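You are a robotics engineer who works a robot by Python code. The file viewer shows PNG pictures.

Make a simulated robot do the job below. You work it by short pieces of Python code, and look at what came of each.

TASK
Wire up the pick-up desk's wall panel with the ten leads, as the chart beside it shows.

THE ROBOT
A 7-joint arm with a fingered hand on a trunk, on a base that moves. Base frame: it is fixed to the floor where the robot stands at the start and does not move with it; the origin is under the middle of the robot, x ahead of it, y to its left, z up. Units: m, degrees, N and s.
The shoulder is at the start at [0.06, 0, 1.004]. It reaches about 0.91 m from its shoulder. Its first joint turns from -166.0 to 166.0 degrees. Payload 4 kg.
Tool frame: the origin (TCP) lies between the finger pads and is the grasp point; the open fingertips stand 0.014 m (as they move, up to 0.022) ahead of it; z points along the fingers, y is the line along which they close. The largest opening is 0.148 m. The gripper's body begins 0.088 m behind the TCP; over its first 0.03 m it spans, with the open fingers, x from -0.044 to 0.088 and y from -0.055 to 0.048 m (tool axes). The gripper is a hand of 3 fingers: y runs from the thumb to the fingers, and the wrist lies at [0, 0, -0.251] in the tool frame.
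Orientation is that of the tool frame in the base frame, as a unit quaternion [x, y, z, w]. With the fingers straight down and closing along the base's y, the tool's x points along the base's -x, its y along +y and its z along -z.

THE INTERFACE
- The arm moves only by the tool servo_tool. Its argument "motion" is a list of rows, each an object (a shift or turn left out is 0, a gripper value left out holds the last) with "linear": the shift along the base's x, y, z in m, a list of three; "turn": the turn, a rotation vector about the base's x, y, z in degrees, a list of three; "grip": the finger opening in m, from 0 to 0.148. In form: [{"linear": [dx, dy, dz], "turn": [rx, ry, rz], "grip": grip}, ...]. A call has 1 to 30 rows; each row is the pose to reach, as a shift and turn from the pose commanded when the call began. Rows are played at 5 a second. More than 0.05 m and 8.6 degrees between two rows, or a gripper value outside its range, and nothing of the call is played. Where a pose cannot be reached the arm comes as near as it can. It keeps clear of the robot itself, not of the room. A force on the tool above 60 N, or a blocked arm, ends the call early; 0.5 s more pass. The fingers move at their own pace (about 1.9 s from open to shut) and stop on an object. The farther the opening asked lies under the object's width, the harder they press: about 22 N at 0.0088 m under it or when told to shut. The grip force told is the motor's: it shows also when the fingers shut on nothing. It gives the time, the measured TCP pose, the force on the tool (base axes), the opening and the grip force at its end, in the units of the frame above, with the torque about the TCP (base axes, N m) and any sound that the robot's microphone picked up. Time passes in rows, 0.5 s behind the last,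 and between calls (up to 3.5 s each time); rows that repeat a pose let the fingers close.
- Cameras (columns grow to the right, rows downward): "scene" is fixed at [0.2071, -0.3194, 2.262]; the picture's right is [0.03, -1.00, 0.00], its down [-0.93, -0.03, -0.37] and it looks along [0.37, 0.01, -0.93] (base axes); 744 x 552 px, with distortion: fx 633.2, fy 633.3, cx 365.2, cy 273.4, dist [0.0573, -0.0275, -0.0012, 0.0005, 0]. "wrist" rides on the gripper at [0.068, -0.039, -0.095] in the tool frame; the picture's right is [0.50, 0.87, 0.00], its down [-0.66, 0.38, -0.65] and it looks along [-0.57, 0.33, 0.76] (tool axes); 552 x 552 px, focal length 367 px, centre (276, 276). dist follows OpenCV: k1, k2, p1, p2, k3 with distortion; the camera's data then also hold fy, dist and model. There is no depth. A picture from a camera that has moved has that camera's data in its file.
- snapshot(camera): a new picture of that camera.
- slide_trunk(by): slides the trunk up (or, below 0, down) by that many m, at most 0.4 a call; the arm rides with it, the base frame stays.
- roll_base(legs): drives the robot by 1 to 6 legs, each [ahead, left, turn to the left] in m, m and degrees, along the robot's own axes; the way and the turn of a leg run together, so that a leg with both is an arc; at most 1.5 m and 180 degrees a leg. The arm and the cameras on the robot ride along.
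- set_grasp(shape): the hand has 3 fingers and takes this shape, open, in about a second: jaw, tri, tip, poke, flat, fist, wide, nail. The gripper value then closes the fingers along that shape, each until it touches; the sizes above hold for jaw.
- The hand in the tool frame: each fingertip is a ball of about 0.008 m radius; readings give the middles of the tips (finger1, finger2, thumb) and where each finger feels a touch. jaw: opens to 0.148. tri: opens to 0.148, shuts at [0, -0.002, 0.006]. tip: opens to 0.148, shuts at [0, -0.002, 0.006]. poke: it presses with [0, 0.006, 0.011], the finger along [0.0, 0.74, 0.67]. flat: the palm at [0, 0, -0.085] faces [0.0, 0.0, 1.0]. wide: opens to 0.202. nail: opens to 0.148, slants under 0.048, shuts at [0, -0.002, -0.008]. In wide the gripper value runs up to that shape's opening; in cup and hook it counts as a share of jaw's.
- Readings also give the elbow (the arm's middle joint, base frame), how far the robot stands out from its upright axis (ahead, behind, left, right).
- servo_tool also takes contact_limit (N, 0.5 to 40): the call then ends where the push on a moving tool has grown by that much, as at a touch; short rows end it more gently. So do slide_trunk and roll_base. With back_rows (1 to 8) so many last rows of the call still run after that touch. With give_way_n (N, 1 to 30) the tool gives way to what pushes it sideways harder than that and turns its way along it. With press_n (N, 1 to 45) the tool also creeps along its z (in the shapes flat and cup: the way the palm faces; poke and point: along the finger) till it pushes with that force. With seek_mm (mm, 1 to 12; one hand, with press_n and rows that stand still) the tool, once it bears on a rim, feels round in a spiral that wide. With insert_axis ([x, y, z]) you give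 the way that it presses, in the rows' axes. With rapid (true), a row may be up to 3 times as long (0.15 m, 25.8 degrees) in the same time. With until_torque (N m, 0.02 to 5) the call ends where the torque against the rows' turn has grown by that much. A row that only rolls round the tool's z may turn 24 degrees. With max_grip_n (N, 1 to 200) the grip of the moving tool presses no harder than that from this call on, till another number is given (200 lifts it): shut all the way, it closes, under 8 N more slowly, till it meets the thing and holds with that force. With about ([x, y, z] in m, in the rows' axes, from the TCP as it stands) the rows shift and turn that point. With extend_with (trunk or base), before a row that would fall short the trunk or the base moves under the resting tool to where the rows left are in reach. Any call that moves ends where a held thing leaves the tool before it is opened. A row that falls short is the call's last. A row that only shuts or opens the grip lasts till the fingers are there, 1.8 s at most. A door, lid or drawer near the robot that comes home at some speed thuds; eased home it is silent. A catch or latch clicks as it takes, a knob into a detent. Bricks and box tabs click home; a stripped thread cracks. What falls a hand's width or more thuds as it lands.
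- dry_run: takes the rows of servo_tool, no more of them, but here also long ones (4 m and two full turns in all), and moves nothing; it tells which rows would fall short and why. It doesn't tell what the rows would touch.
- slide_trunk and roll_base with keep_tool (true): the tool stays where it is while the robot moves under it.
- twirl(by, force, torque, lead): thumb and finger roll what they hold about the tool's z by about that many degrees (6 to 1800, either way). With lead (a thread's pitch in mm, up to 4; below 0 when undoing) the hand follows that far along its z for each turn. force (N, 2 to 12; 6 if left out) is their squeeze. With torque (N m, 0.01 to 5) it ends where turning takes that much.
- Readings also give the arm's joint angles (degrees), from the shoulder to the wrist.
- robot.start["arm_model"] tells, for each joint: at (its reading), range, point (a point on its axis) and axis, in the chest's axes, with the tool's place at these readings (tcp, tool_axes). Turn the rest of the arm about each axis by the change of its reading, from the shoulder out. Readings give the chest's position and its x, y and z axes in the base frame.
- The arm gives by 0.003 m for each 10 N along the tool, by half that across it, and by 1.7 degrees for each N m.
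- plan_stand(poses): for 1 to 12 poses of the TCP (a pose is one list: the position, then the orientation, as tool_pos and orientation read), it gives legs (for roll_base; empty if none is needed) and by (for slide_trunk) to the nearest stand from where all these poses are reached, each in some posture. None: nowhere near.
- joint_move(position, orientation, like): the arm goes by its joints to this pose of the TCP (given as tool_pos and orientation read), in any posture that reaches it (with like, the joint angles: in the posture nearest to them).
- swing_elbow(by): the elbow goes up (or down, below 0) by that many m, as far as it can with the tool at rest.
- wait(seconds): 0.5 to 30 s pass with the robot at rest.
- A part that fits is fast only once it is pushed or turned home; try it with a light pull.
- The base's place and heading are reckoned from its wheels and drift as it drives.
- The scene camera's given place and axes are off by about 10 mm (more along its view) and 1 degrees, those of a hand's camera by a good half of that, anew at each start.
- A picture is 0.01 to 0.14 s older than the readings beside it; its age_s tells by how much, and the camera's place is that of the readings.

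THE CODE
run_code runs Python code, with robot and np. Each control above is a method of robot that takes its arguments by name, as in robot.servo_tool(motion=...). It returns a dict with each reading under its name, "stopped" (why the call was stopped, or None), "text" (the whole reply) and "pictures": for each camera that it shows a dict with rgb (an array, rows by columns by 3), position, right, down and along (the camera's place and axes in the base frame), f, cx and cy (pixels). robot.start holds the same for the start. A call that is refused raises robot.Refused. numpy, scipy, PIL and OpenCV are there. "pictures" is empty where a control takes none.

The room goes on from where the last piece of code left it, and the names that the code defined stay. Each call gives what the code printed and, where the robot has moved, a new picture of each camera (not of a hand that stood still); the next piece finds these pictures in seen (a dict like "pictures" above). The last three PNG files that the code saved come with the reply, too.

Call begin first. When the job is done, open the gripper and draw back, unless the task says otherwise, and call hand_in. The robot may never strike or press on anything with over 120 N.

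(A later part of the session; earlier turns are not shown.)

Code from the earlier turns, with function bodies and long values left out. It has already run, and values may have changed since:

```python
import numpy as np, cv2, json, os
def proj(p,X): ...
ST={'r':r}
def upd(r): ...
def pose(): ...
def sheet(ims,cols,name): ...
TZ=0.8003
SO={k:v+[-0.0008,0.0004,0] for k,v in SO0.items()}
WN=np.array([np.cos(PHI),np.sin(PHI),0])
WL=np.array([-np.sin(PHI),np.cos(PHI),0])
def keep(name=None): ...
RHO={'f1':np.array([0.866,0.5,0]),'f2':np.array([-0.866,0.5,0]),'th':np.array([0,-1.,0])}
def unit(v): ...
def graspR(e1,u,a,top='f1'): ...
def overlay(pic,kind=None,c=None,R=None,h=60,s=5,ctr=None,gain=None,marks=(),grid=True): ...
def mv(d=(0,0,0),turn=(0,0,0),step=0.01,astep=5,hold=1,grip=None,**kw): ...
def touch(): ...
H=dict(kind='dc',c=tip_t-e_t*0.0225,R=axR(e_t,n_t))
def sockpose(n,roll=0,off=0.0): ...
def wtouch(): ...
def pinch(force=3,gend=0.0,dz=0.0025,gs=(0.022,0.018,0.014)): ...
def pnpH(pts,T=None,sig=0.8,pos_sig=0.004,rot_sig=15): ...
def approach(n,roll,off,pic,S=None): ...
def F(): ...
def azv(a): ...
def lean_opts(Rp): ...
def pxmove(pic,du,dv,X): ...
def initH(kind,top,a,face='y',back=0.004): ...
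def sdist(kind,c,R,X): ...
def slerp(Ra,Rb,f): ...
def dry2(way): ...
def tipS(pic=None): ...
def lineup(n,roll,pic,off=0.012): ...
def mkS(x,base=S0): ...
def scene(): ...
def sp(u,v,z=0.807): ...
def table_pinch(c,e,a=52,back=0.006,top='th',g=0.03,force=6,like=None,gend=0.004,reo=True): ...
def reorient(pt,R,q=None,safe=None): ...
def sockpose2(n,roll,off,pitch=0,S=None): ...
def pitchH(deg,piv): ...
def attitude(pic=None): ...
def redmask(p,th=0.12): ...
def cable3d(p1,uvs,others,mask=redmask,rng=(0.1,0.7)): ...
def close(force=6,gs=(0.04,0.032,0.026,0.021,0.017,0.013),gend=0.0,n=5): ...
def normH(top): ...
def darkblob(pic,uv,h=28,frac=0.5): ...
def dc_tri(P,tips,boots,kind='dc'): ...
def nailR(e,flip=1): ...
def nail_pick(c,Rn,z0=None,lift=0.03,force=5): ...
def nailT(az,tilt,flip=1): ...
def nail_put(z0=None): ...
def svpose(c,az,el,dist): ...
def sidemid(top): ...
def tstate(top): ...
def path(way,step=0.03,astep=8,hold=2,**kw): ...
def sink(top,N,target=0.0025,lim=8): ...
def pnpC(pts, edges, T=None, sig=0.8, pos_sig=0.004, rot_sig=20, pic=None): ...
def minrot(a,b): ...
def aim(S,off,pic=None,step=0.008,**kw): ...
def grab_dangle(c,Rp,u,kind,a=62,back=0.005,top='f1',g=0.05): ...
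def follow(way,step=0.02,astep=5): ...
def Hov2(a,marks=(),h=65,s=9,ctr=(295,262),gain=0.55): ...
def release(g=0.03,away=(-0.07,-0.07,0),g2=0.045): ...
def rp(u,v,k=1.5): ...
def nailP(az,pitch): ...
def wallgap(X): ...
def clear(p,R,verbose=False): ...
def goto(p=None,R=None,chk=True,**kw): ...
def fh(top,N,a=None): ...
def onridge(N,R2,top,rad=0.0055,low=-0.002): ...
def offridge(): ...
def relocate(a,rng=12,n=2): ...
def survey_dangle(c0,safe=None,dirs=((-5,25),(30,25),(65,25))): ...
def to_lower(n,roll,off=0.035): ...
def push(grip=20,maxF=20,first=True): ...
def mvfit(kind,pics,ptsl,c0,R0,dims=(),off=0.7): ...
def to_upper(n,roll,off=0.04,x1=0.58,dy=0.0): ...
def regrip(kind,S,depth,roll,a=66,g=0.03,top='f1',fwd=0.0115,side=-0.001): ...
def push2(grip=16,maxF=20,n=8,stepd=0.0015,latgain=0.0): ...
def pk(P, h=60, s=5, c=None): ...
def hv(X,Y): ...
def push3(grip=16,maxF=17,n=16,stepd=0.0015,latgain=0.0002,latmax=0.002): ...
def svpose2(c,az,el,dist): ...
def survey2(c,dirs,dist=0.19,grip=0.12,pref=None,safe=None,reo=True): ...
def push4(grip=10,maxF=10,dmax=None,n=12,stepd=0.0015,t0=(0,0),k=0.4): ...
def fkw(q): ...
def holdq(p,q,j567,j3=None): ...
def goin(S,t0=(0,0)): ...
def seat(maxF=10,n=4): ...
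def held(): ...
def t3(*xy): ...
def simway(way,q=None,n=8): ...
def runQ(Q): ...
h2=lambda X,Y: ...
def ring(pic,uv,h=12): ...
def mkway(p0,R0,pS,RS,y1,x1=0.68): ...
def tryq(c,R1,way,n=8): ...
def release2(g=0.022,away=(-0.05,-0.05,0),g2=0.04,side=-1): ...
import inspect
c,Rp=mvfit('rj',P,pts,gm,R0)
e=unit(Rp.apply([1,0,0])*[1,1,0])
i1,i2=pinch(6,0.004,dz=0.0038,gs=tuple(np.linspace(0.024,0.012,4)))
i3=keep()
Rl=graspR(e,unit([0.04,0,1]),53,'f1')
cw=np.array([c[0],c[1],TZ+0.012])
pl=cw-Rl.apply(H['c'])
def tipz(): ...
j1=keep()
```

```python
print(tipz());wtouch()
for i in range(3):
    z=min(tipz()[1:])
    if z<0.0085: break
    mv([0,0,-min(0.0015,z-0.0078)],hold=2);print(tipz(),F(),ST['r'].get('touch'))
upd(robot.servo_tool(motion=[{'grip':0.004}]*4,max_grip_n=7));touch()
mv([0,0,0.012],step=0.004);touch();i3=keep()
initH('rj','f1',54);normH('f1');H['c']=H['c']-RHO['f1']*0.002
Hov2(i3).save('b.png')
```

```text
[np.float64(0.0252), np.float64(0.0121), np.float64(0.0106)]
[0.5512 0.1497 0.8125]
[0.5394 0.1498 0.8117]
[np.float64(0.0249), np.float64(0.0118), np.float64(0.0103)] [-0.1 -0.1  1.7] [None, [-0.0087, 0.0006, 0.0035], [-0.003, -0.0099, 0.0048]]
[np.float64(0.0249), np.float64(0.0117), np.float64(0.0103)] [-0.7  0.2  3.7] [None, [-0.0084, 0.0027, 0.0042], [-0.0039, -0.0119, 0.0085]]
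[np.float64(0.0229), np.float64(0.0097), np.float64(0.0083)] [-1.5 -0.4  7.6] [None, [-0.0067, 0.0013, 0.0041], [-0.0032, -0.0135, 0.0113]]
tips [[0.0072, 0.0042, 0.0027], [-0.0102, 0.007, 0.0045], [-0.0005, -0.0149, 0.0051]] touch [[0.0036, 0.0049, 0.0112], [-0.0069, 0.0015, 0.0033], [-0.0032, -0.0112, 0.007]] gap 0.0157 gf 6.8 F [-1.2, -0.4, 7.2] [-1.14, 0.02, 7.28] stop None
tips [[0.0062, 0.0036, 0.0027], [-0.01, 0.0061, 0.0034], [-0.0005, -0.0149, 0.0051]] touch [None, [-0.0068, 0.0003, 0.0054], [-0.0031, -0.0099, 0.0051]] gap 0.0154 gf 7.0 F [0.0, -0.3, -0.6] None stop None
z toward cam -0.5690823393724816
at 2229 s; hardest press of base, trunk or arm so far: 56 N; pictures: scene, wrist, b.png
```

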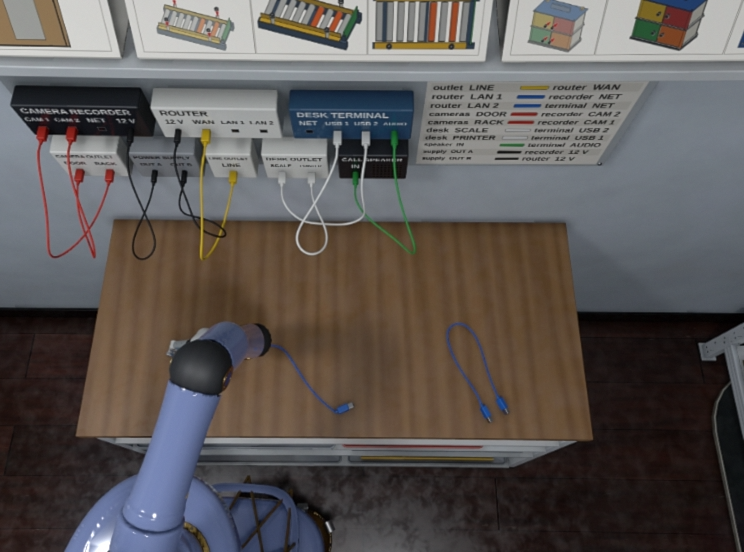

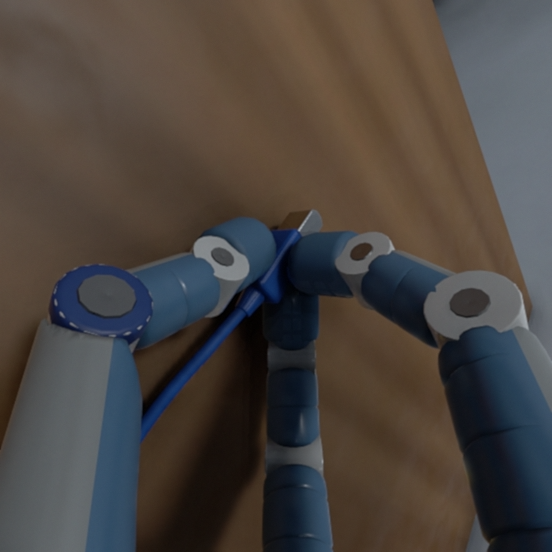

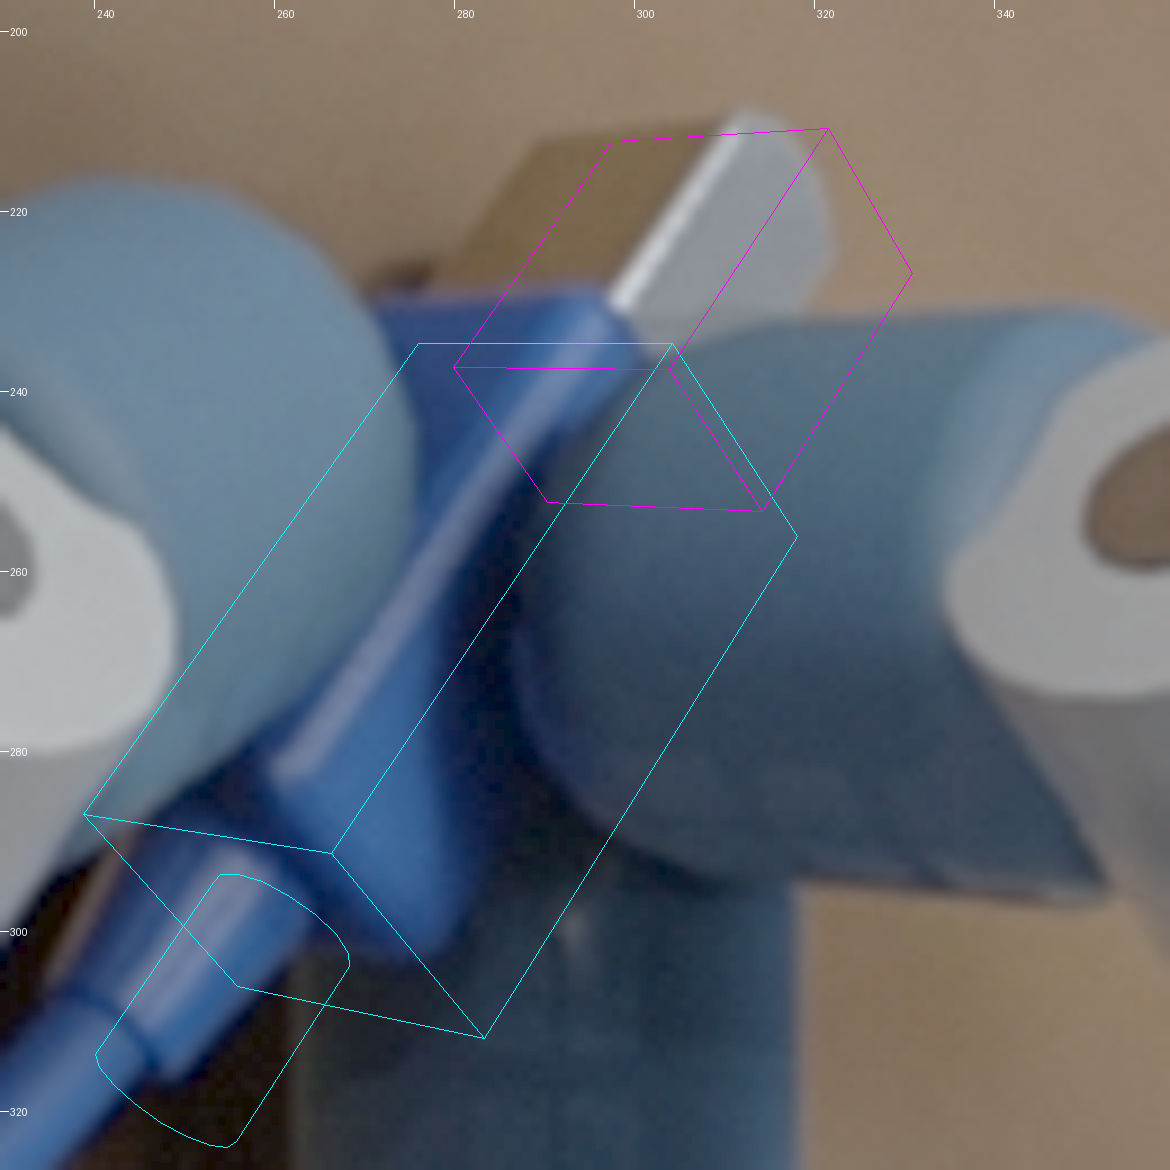

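```python
pnpH({'n+-':hv(733,118),'n--':hv(540,138),'n++':hv(835,245),'f+-':hv(600,292),'r+-':hv(272,778),'r++':hv(430,955),'boot':hv(105,1040)})
Hov2(i3).save('b.png')
```

```text
dx [-0.3 -2.2  2.3 -3.8 -0.1 -0.6] sd [0.4 0.3 0.6 1.4 0.6 0.7] res [ 0.8 -1.1 -0.1  0.1 -0.4  0.8 -0.3  0.2 -0.5  0.2 -0.5  0.4  1.5 -0.6 -1.2 -2.1]
c [-0.0043 -0.0045  0.0105] e [0.5011 0.291  0.815 ] y [ 0.7371  0.3498 -0.5782] contacts [array([-4. ,  2.8,  5.6]), array([-5.4,  2.1, -5.2])]
at 2229 s; hardest press of base, trunk or arm so far: 56 N; pictures: b.png
```

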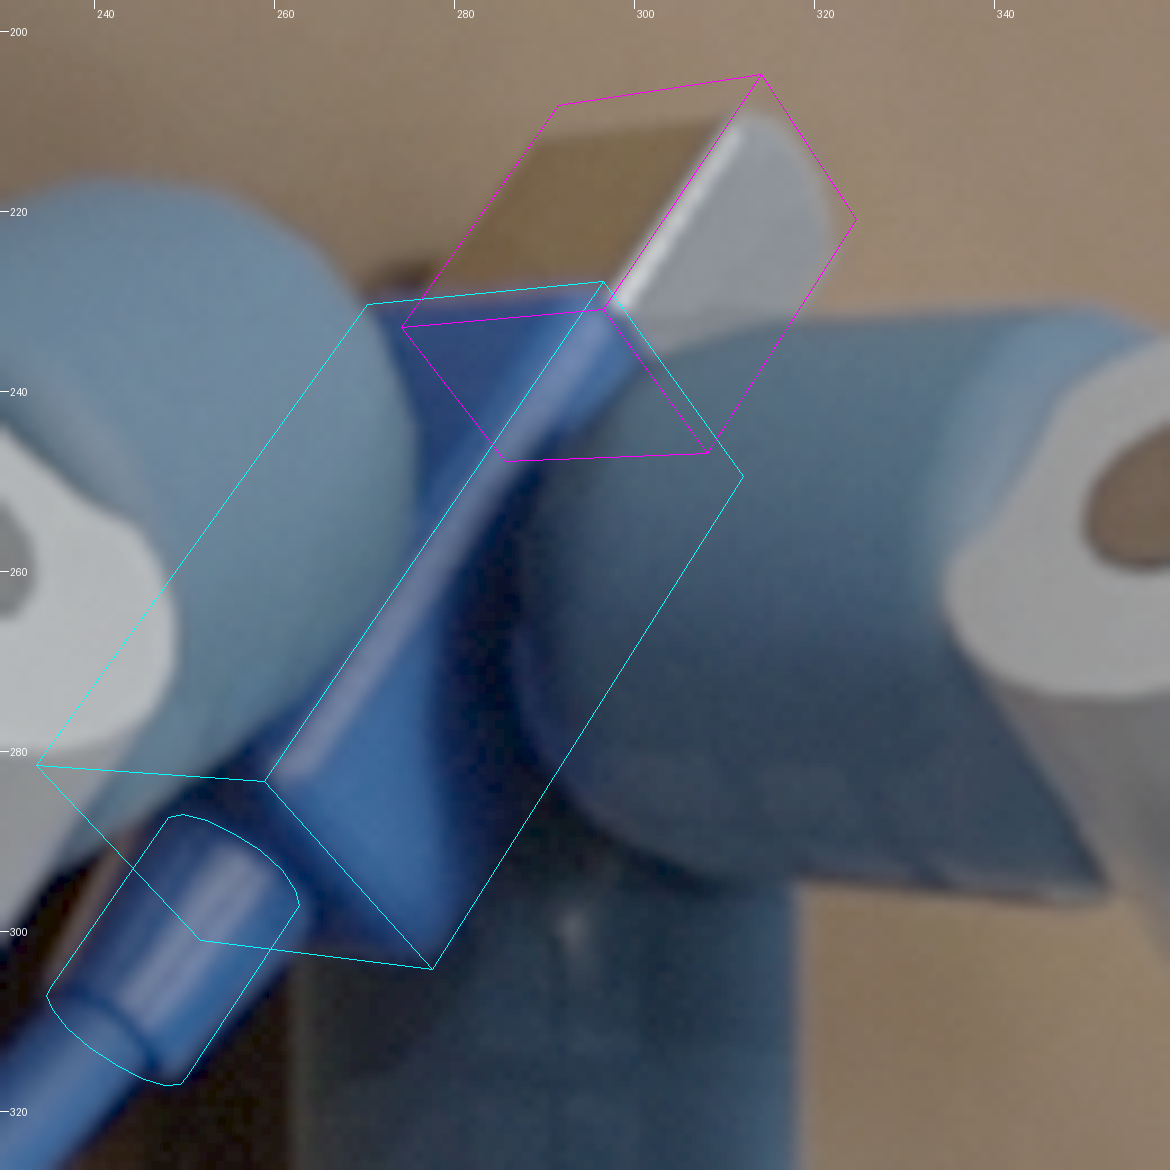

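```python
upd(robot.servo_tool(motion=[{'grip':0.0}]*3,max_grip_n=8));touch()
p0,R0=pose();pS,RS=sockpose('lan1',180,0.035)
way=[(np.array([0.56,0.06,0.93]),R0),(np.array([0.56,-0.04,1.12]),slerp(R0,RS,0.5)),(np.array([0.60,-0.05,1.32]),RS),(np.array([0.77,-0.04,1.32]),RS),(pS,RS),(pS+WN*0.055,RS)]
simway(way);print(dry2(way))
follow(way[:3],step=0.028,astep=7)
```

```text
tips [[0.005, 0.0037, 0.0014], [-0.01, 0.0061, 0.0034], [-0.0005, -0.0149, 0.0051]] touch [[-0.0002, 0.0023, 0.0083], [-0.007, 0.001, 0.0043], [-0.0036, -0.0107, 0.0058]] gap 0.0161 gf 8.0 F [0.0, 0.0, -0.5] [0.18, 0.28, -0.26] stop None
[0.56 0.06 0.93] [ 22.  50.  -3.  98.  53.  71. -87.] err 0.0 min|J6| 58 clear 0.154
[ 0.56 -0.04  1.12] [ 38.  42.  -6.  97.  69. 103. -39.] err 0.0 min|J6| 77 clear 0.281
[ 0.6  -0.05  1.32] [ 37.  12.  -7. 114.  98.  86.  27.] err 0.0001 min|J6| 86 clear 0.291
[ 0.77 -0.04  1.32] [ 28.  33.  -2.  81. 102.  72.  37.] err 0.0001 min|J6| 72 clear 0.121
[ 0.802 -0.028  1.277] [ 26.  39.  -1.  78. 104.  70.  33.] err 0.0001 min|J6| 70 clear 0.088
[ 0.857 -0.023  1.277] [ 24.  49.  -2.  61. 103.  66.  40.] err 0.0001 min|J6| 66 clear 0.033
every row is in reach
[[-0.6, 1.6, 7.3], [-7.3, 1.1, 4.1], [-4.3, -10.6, 5.2]] 8.2 0.0151 [ 0.4 -0.  -0.6]
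[[-0.4, 0.4, 4.9], [-7.0, 0.9, 3.6], [-2.3, -9.6, 4.1]] 8.1 0.0151 [ 0.7 -0.5  0.1]
[[0.0, 2.7, 6.1], [-7.2, 1.4, 4.0], [-1.8, -9.9, 4.9]] 7.8 0.0152 [ 0.6  0.1 -1.4]
at 2236 s; hardest press of base, trunk or arm so far: 56 N; pictures: scene, wrist
```

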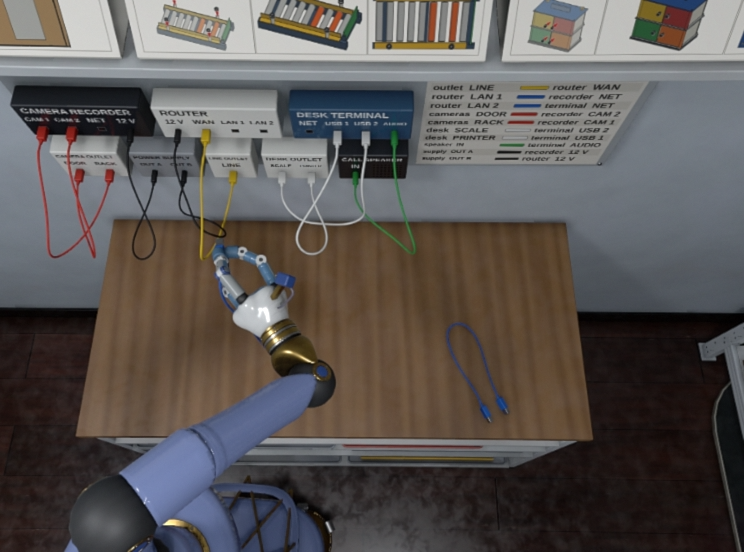

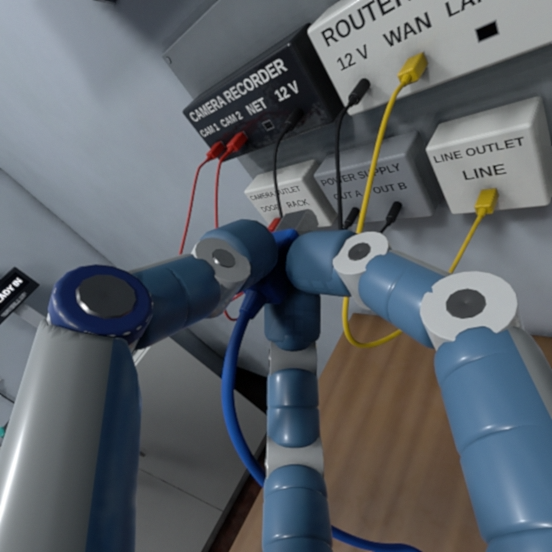

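```python
follow(way[3:5],step=0.02,astep=7)
a=keep();relocate(a,12)
Hov2(a,marks=[SO['lan1']]).save('a.png')
overlay(a,ctr=proj(a,SO['lan1']),h=60,s=8,marks=[SO['lan1']]).save('b.png');print(proj(a,SO['lan1']))
```

```text
[[-0.3, 1.7, 6.7], [-7.2, 1.2, 4.5], [-0.8, -10.0, 4.8]] 7.6 0.0152 [-0.4 -0.4 -0.4]
[[0.0, 1.8, 5.8], [-6.5, 0.7, 4.7], [-2.2, -10.5, 4.5]] 8.2 0.0152 [ 0.5 -0.9  0.7]
locate n,t,z [0.12 0.85 1.15 0.05] ncc 0.73 px 22219
locate n,t,z [-0.15 -0.31  0.09 -0.04] ncc 0.73 px 22442
[342.1136 156.2951]
at 2243 s; hardest press of base, trunk or arm so far: 56 N; pictures: scene, wrist, a.png, b.png
```

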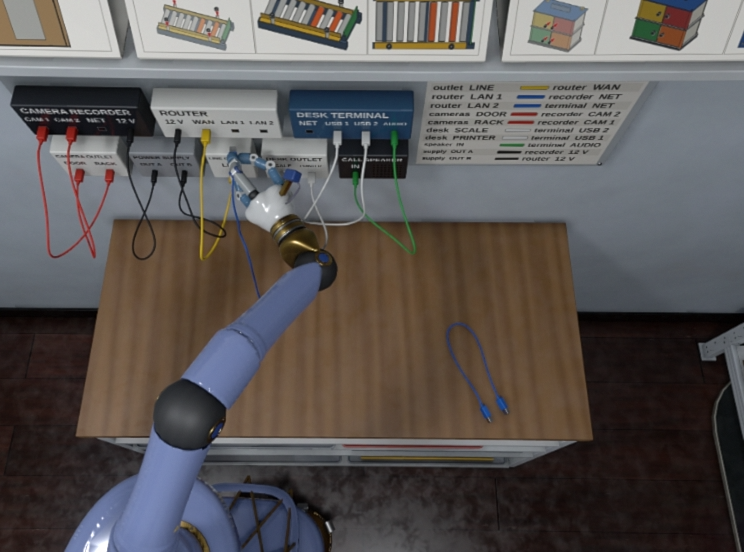

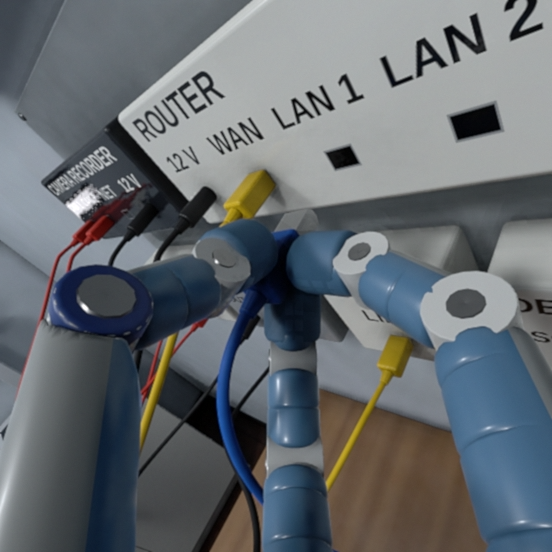

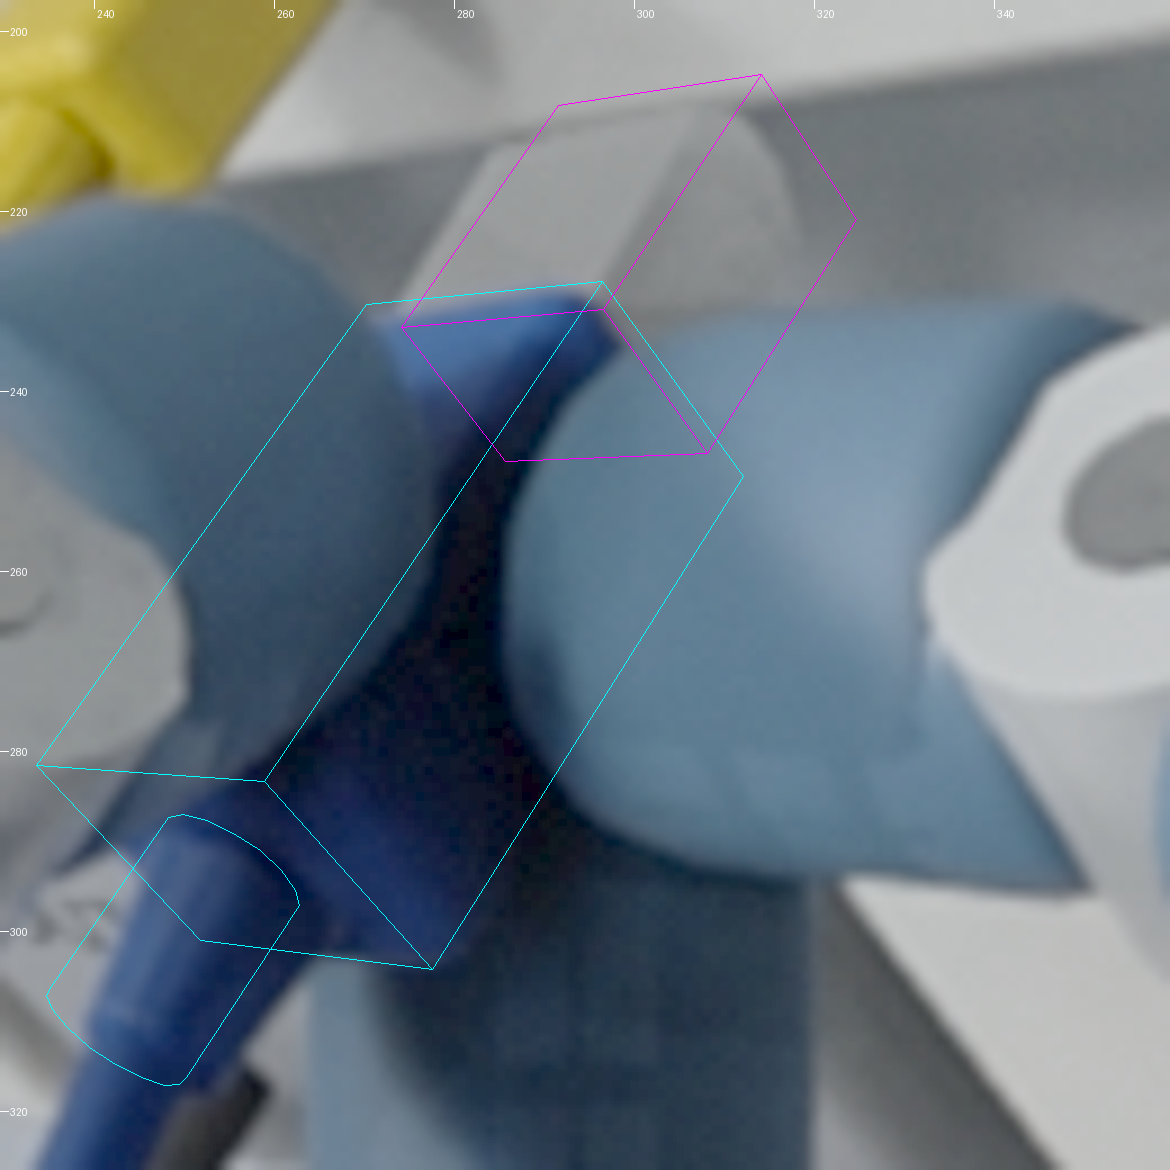

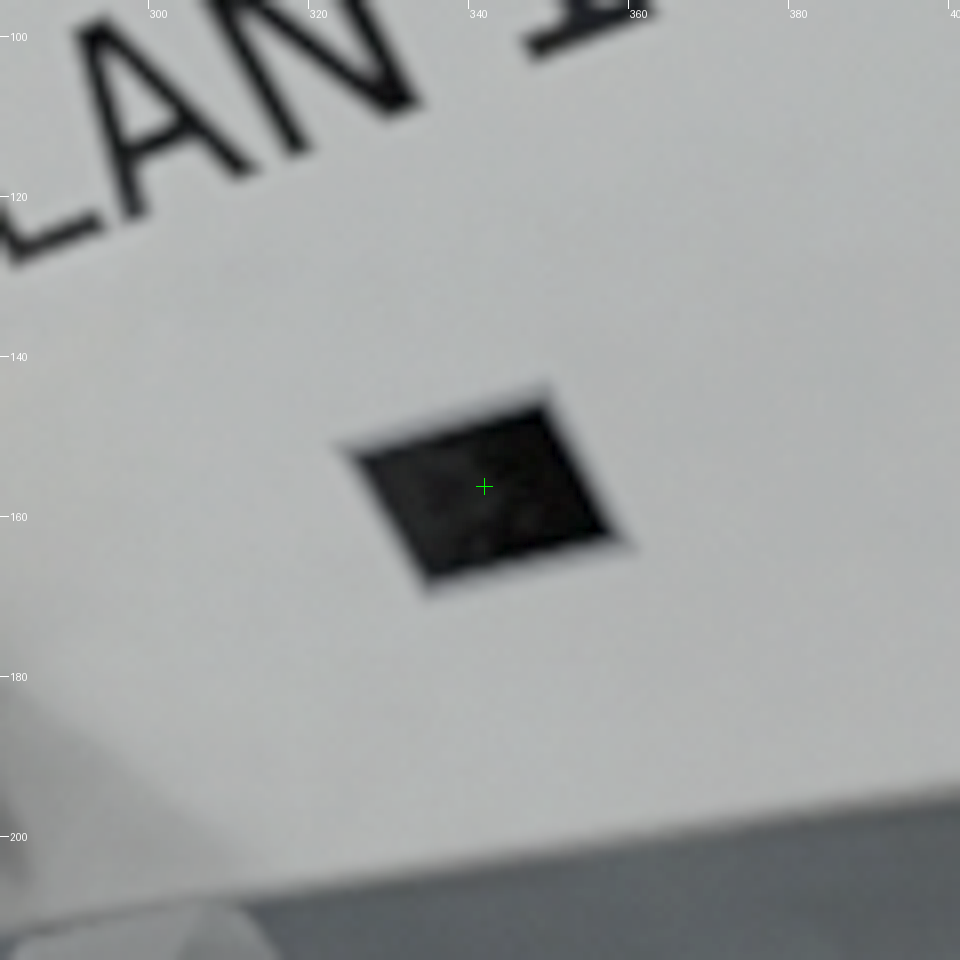

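```python
pnpH({'n+-':hv(695,122),'n--':hv(492,153),'n++':hv(805,240),'f+-':hv(572,298),'f--':hv(375,322),'r+-':hv(283,795),'r++':hv(440,965),'boot':hv(140,1055)})
S=darkblob(a,proj(a,SO['lan1']));print((S-SO['lan1'])*1000);ST['S']=S
approach('lan1',180,0.01,a,S);a=keep()
S2=darkblob(a,proj(a,S));print((S2-S)*1000,tipS(a))
Hov2(a,marks=[S]).save('a.png')
```

```text
dx [-0.2 -0.2 -0.6 -0.7  1.3 -3.3] sd [0.3 0.2 0.4 1.3 0.5 0.6] res [ 1.  -1.8  1.2 -0.3 -0.6  0.8  0.6 -0.5 -4.   1.3 -0.3 -0.5  0.7 -0.  -0.4  0.7  0.5 -0.8 -0.2]
c [-0.0045 -0.0046  0.0099] e [0.468  0.25   0.8477] y [ 0.7705  0.3544 -0.5299] contacts [array([0.2, 7.9, 4. ]), array([-4. ,  3.1,  5.8]), array([-5. ,  2.5, -6.1])]
blob px 494 size 13.0 9.0
[-0.0358  0.3796 -0.5684]
move [24.2  4.1  0.6] [ 0.6  1.2 -3.2]
blob px 482 size 12.8 8.8
[-0.0287  0.3045 -0.2026] [-10.3182   0.2215   0.8264]
at 2247 s; hardest press of base, trunk or arm so far: 56 N; pictures: scene, wrist, a.png
```

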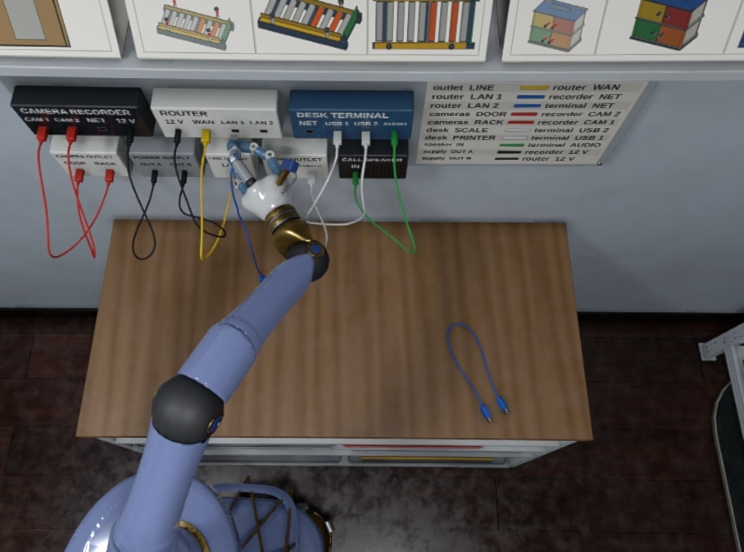

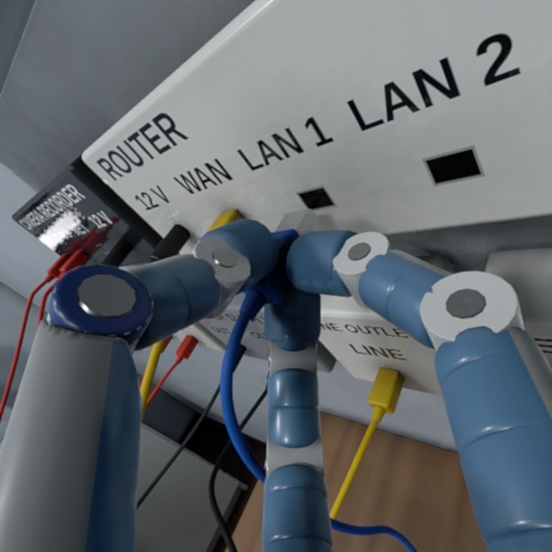

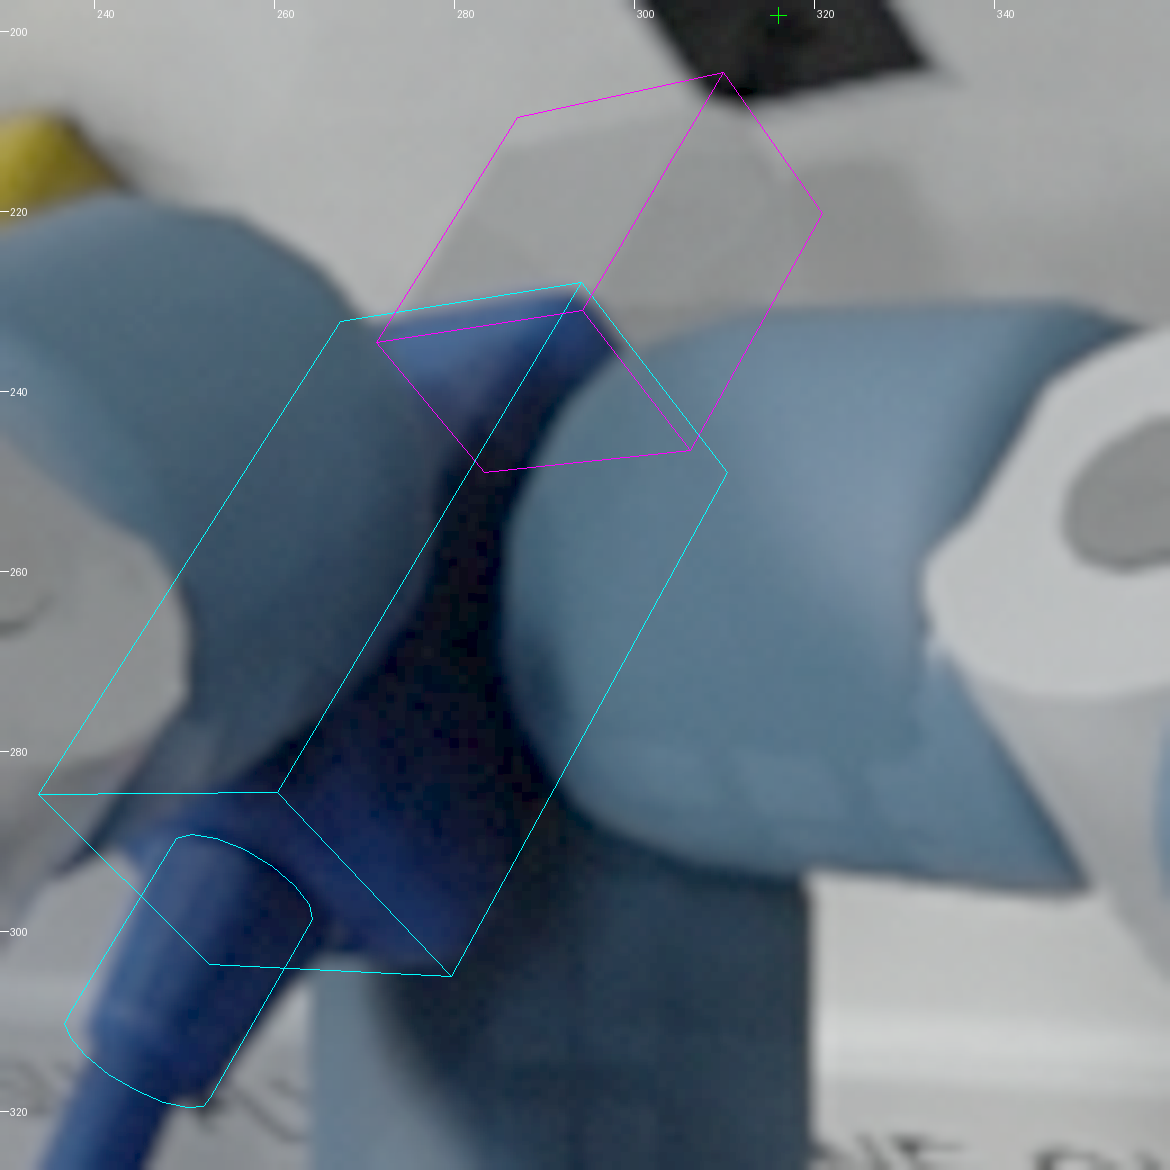

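```python
S=S2;ST['S']=S
b=goin(S)
Hov2(b,marks=[S]).save('a.png')
```

```text
[-3.2 -0.2  0.7]
[-1.6 -0.7 -1.2]
touch [-1.2 -0.5 -0.9] [-1.6 -1.  -0.9] stopped in row 6: the force on
at 2253 s; hardest press of base, trunk or arm so far: 56 N; pictures: scene, wrist, a.png
```

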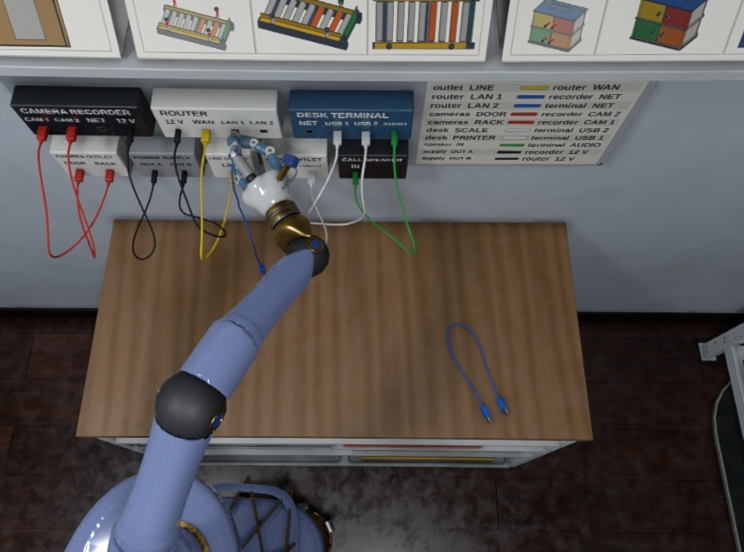

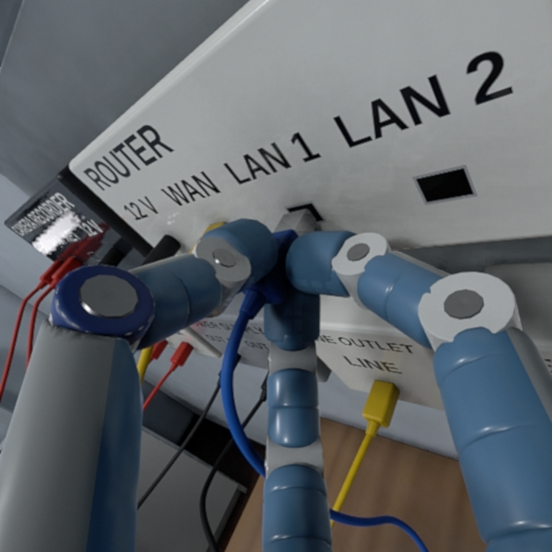

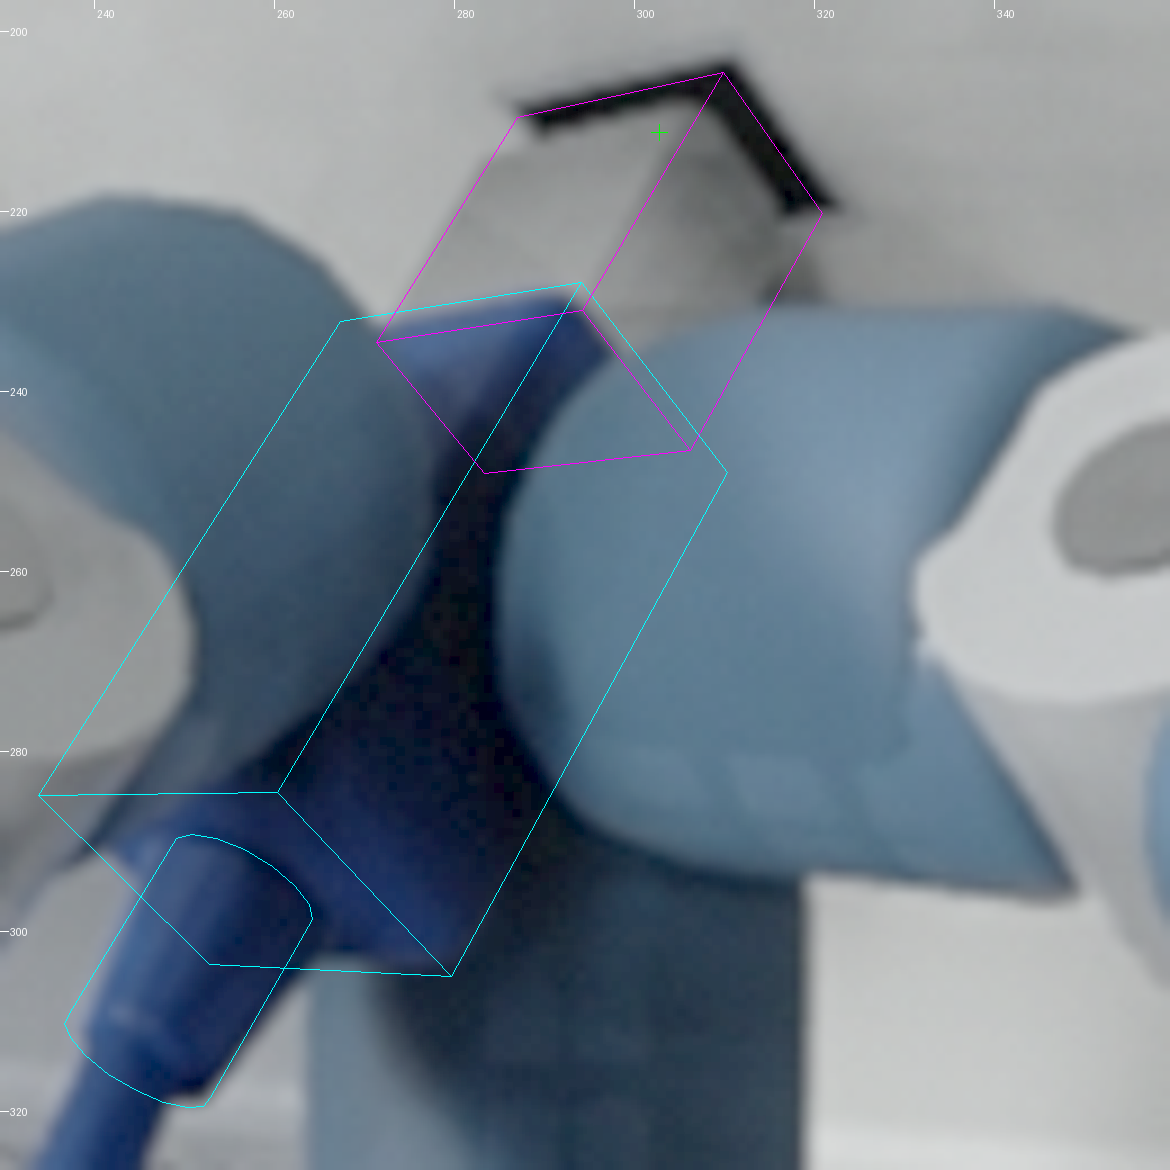

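```python
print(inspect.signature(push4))
ok,b=push4(grip=14,maxF=16,t0=(-0.8,0.5),n=16,dmax=18,k=0.3)
print(ok);Hov2(b,marks=[S]).save('a.png')
```

```text
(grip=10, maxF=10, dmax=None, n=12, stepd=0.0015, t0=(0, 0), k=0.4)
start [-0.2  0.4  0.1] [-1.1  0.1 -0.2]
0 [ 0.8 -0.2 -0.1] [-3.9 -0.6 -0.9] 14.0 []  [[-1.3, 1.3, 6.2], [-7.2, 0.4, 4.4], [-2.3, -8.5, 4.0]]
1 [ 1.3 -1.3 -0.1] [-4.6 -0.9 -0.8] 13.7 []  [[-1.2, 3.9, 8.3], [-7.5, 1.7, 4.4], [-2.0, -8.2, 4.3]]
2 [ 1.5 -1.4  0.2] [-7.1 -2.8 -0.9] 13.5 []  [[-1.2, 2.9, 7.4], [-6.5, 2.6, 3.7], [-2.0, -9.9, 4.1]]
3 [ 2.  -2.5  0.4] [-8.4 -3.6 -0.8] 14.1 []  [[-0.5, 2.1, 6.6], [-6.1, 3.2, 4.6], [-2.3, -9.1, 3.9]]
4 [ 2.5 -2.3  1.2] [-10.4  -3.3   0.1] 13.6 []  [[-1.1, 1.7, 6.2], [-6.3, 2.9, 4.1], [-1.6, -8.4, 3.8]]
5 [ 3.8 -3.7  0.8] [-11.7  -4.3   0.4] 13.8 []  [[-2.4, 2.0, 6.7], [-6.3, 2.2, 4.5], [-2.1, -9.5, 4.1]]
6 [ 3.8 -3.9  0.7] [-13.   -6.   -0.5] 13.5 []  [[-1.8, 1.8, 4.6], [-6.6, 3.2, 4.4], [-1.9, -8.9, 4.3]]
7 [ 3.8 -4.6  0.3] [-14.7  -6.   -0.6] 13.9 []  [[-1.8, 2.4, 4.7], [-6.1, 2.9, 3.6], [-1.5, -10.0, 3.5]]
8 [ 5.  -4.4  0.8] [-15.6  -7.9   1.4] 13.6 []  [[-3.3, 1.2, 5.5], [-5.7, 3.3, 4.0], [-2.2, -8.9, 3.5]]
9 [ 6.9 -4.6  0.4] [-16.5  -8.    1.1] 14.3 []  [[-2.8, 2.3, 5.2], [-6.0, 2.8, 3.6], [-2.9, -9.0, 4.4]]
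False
at 2260 s; hardest press of base, trunk or arm so far: 56 N; pictures: scene, wrist, a.png
```

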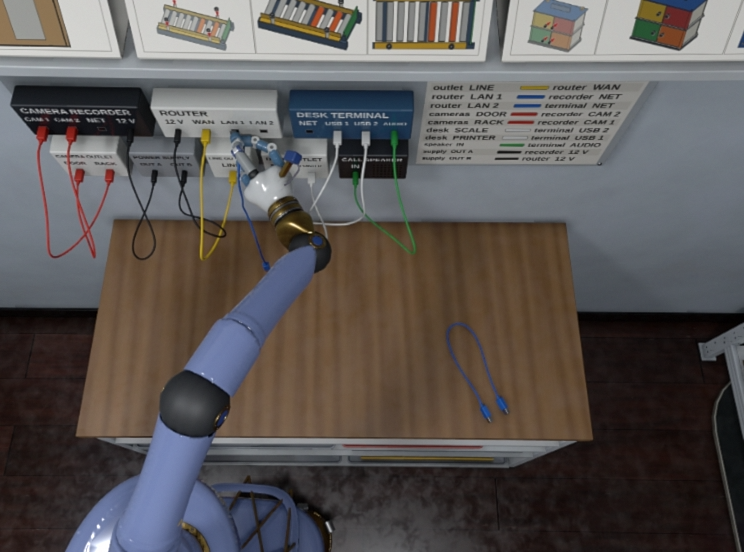

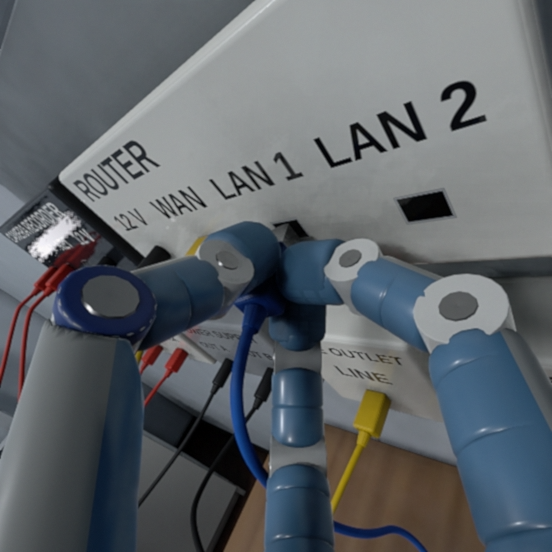

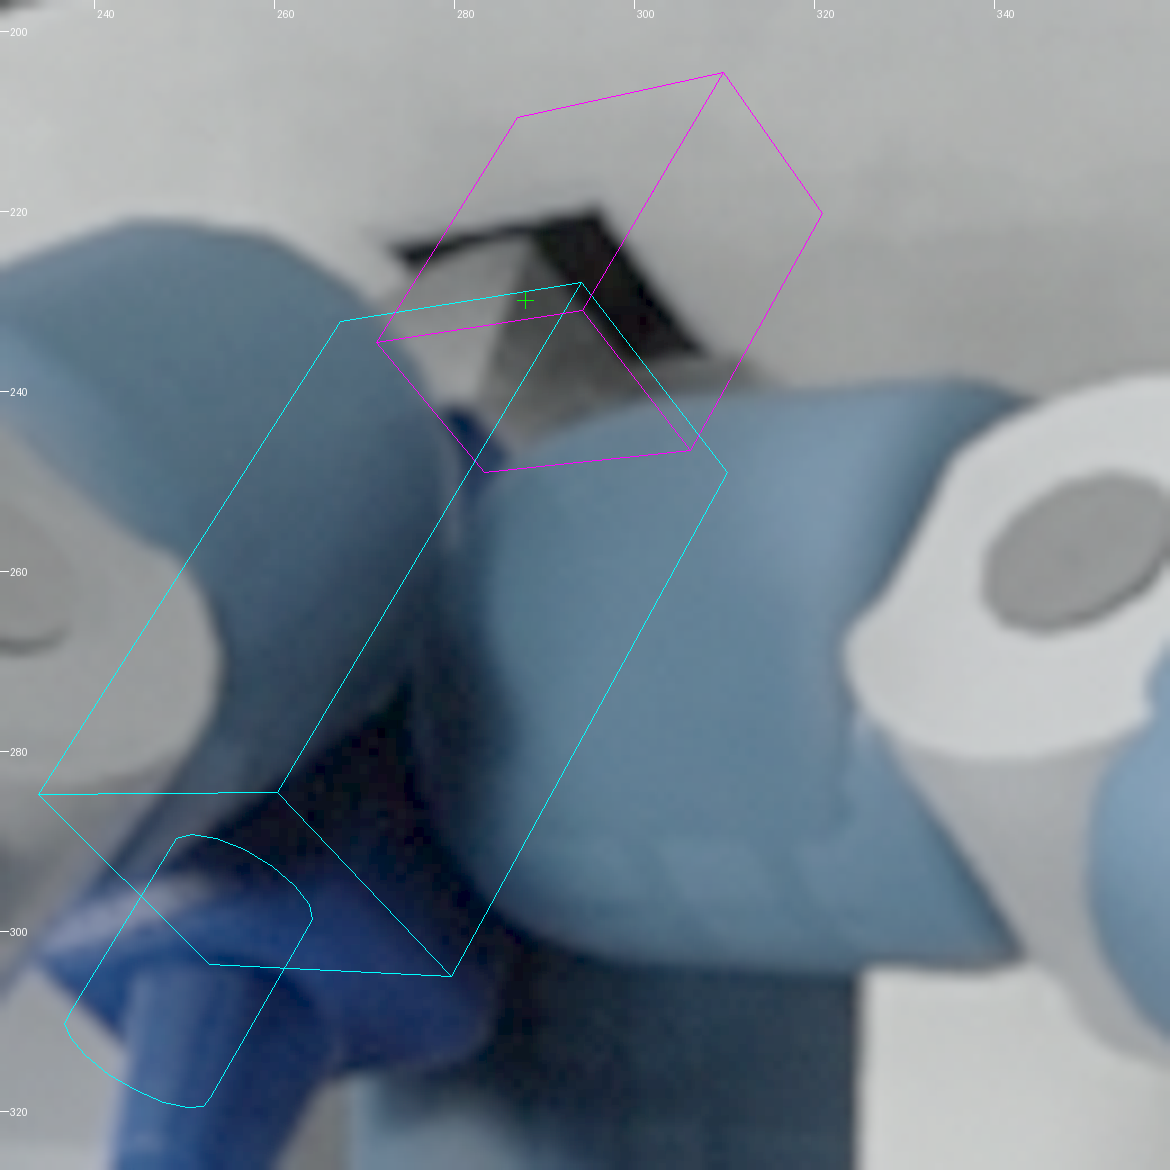

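```python
mv(-WN*0.008+WL*0.001,step=0.002,hold=1);print(F());touch()
upd(robot.servo_tool(motion=[{'grip':0.0}]*3,max_grip_n=9))
mv(-WN*0.014,step=0.003,hold=2);print(F());touch()
a=keep()
Hov2(a,marks=[S]).save('a.png')
```

```text
[-4.9 -3.2 -0.6]
tips [[0.0018, 0.0019, 0.0011], [-0.0081, 0.0078, 0.003], [0.0003, -0.0141, 0.0048]] touch [[-0.0022, 0.002, 0.0057], [-0.0055, 0.0035, 0.0022], [-0.0024, -0.009, 0.0038]] gap 0.0145 gf 13.8 F [-4.6, -3.6, -0.6] None stop None
[ 0.2  0.1 -0.7]
tips [[0.0038, 0.0019, 0.0019], [-0.0079, 0.0075, 0.004], [-0.0002, -0.0148, 0.0043]] touch [[-0.002, -0.0001, 0.0037], [-0.0059, 0.0035, 0.0039], [-0.0022, -0.0073, 0.0046]] gap 0.0128 gf 6.6 F [0.3, 0.6, -0.8] [0.22, 0.11, -0.66] stop None
at 2263 s; hardest press of base, trunk or arm so far: 56 N; pictures: scene, wrist, a.png
```

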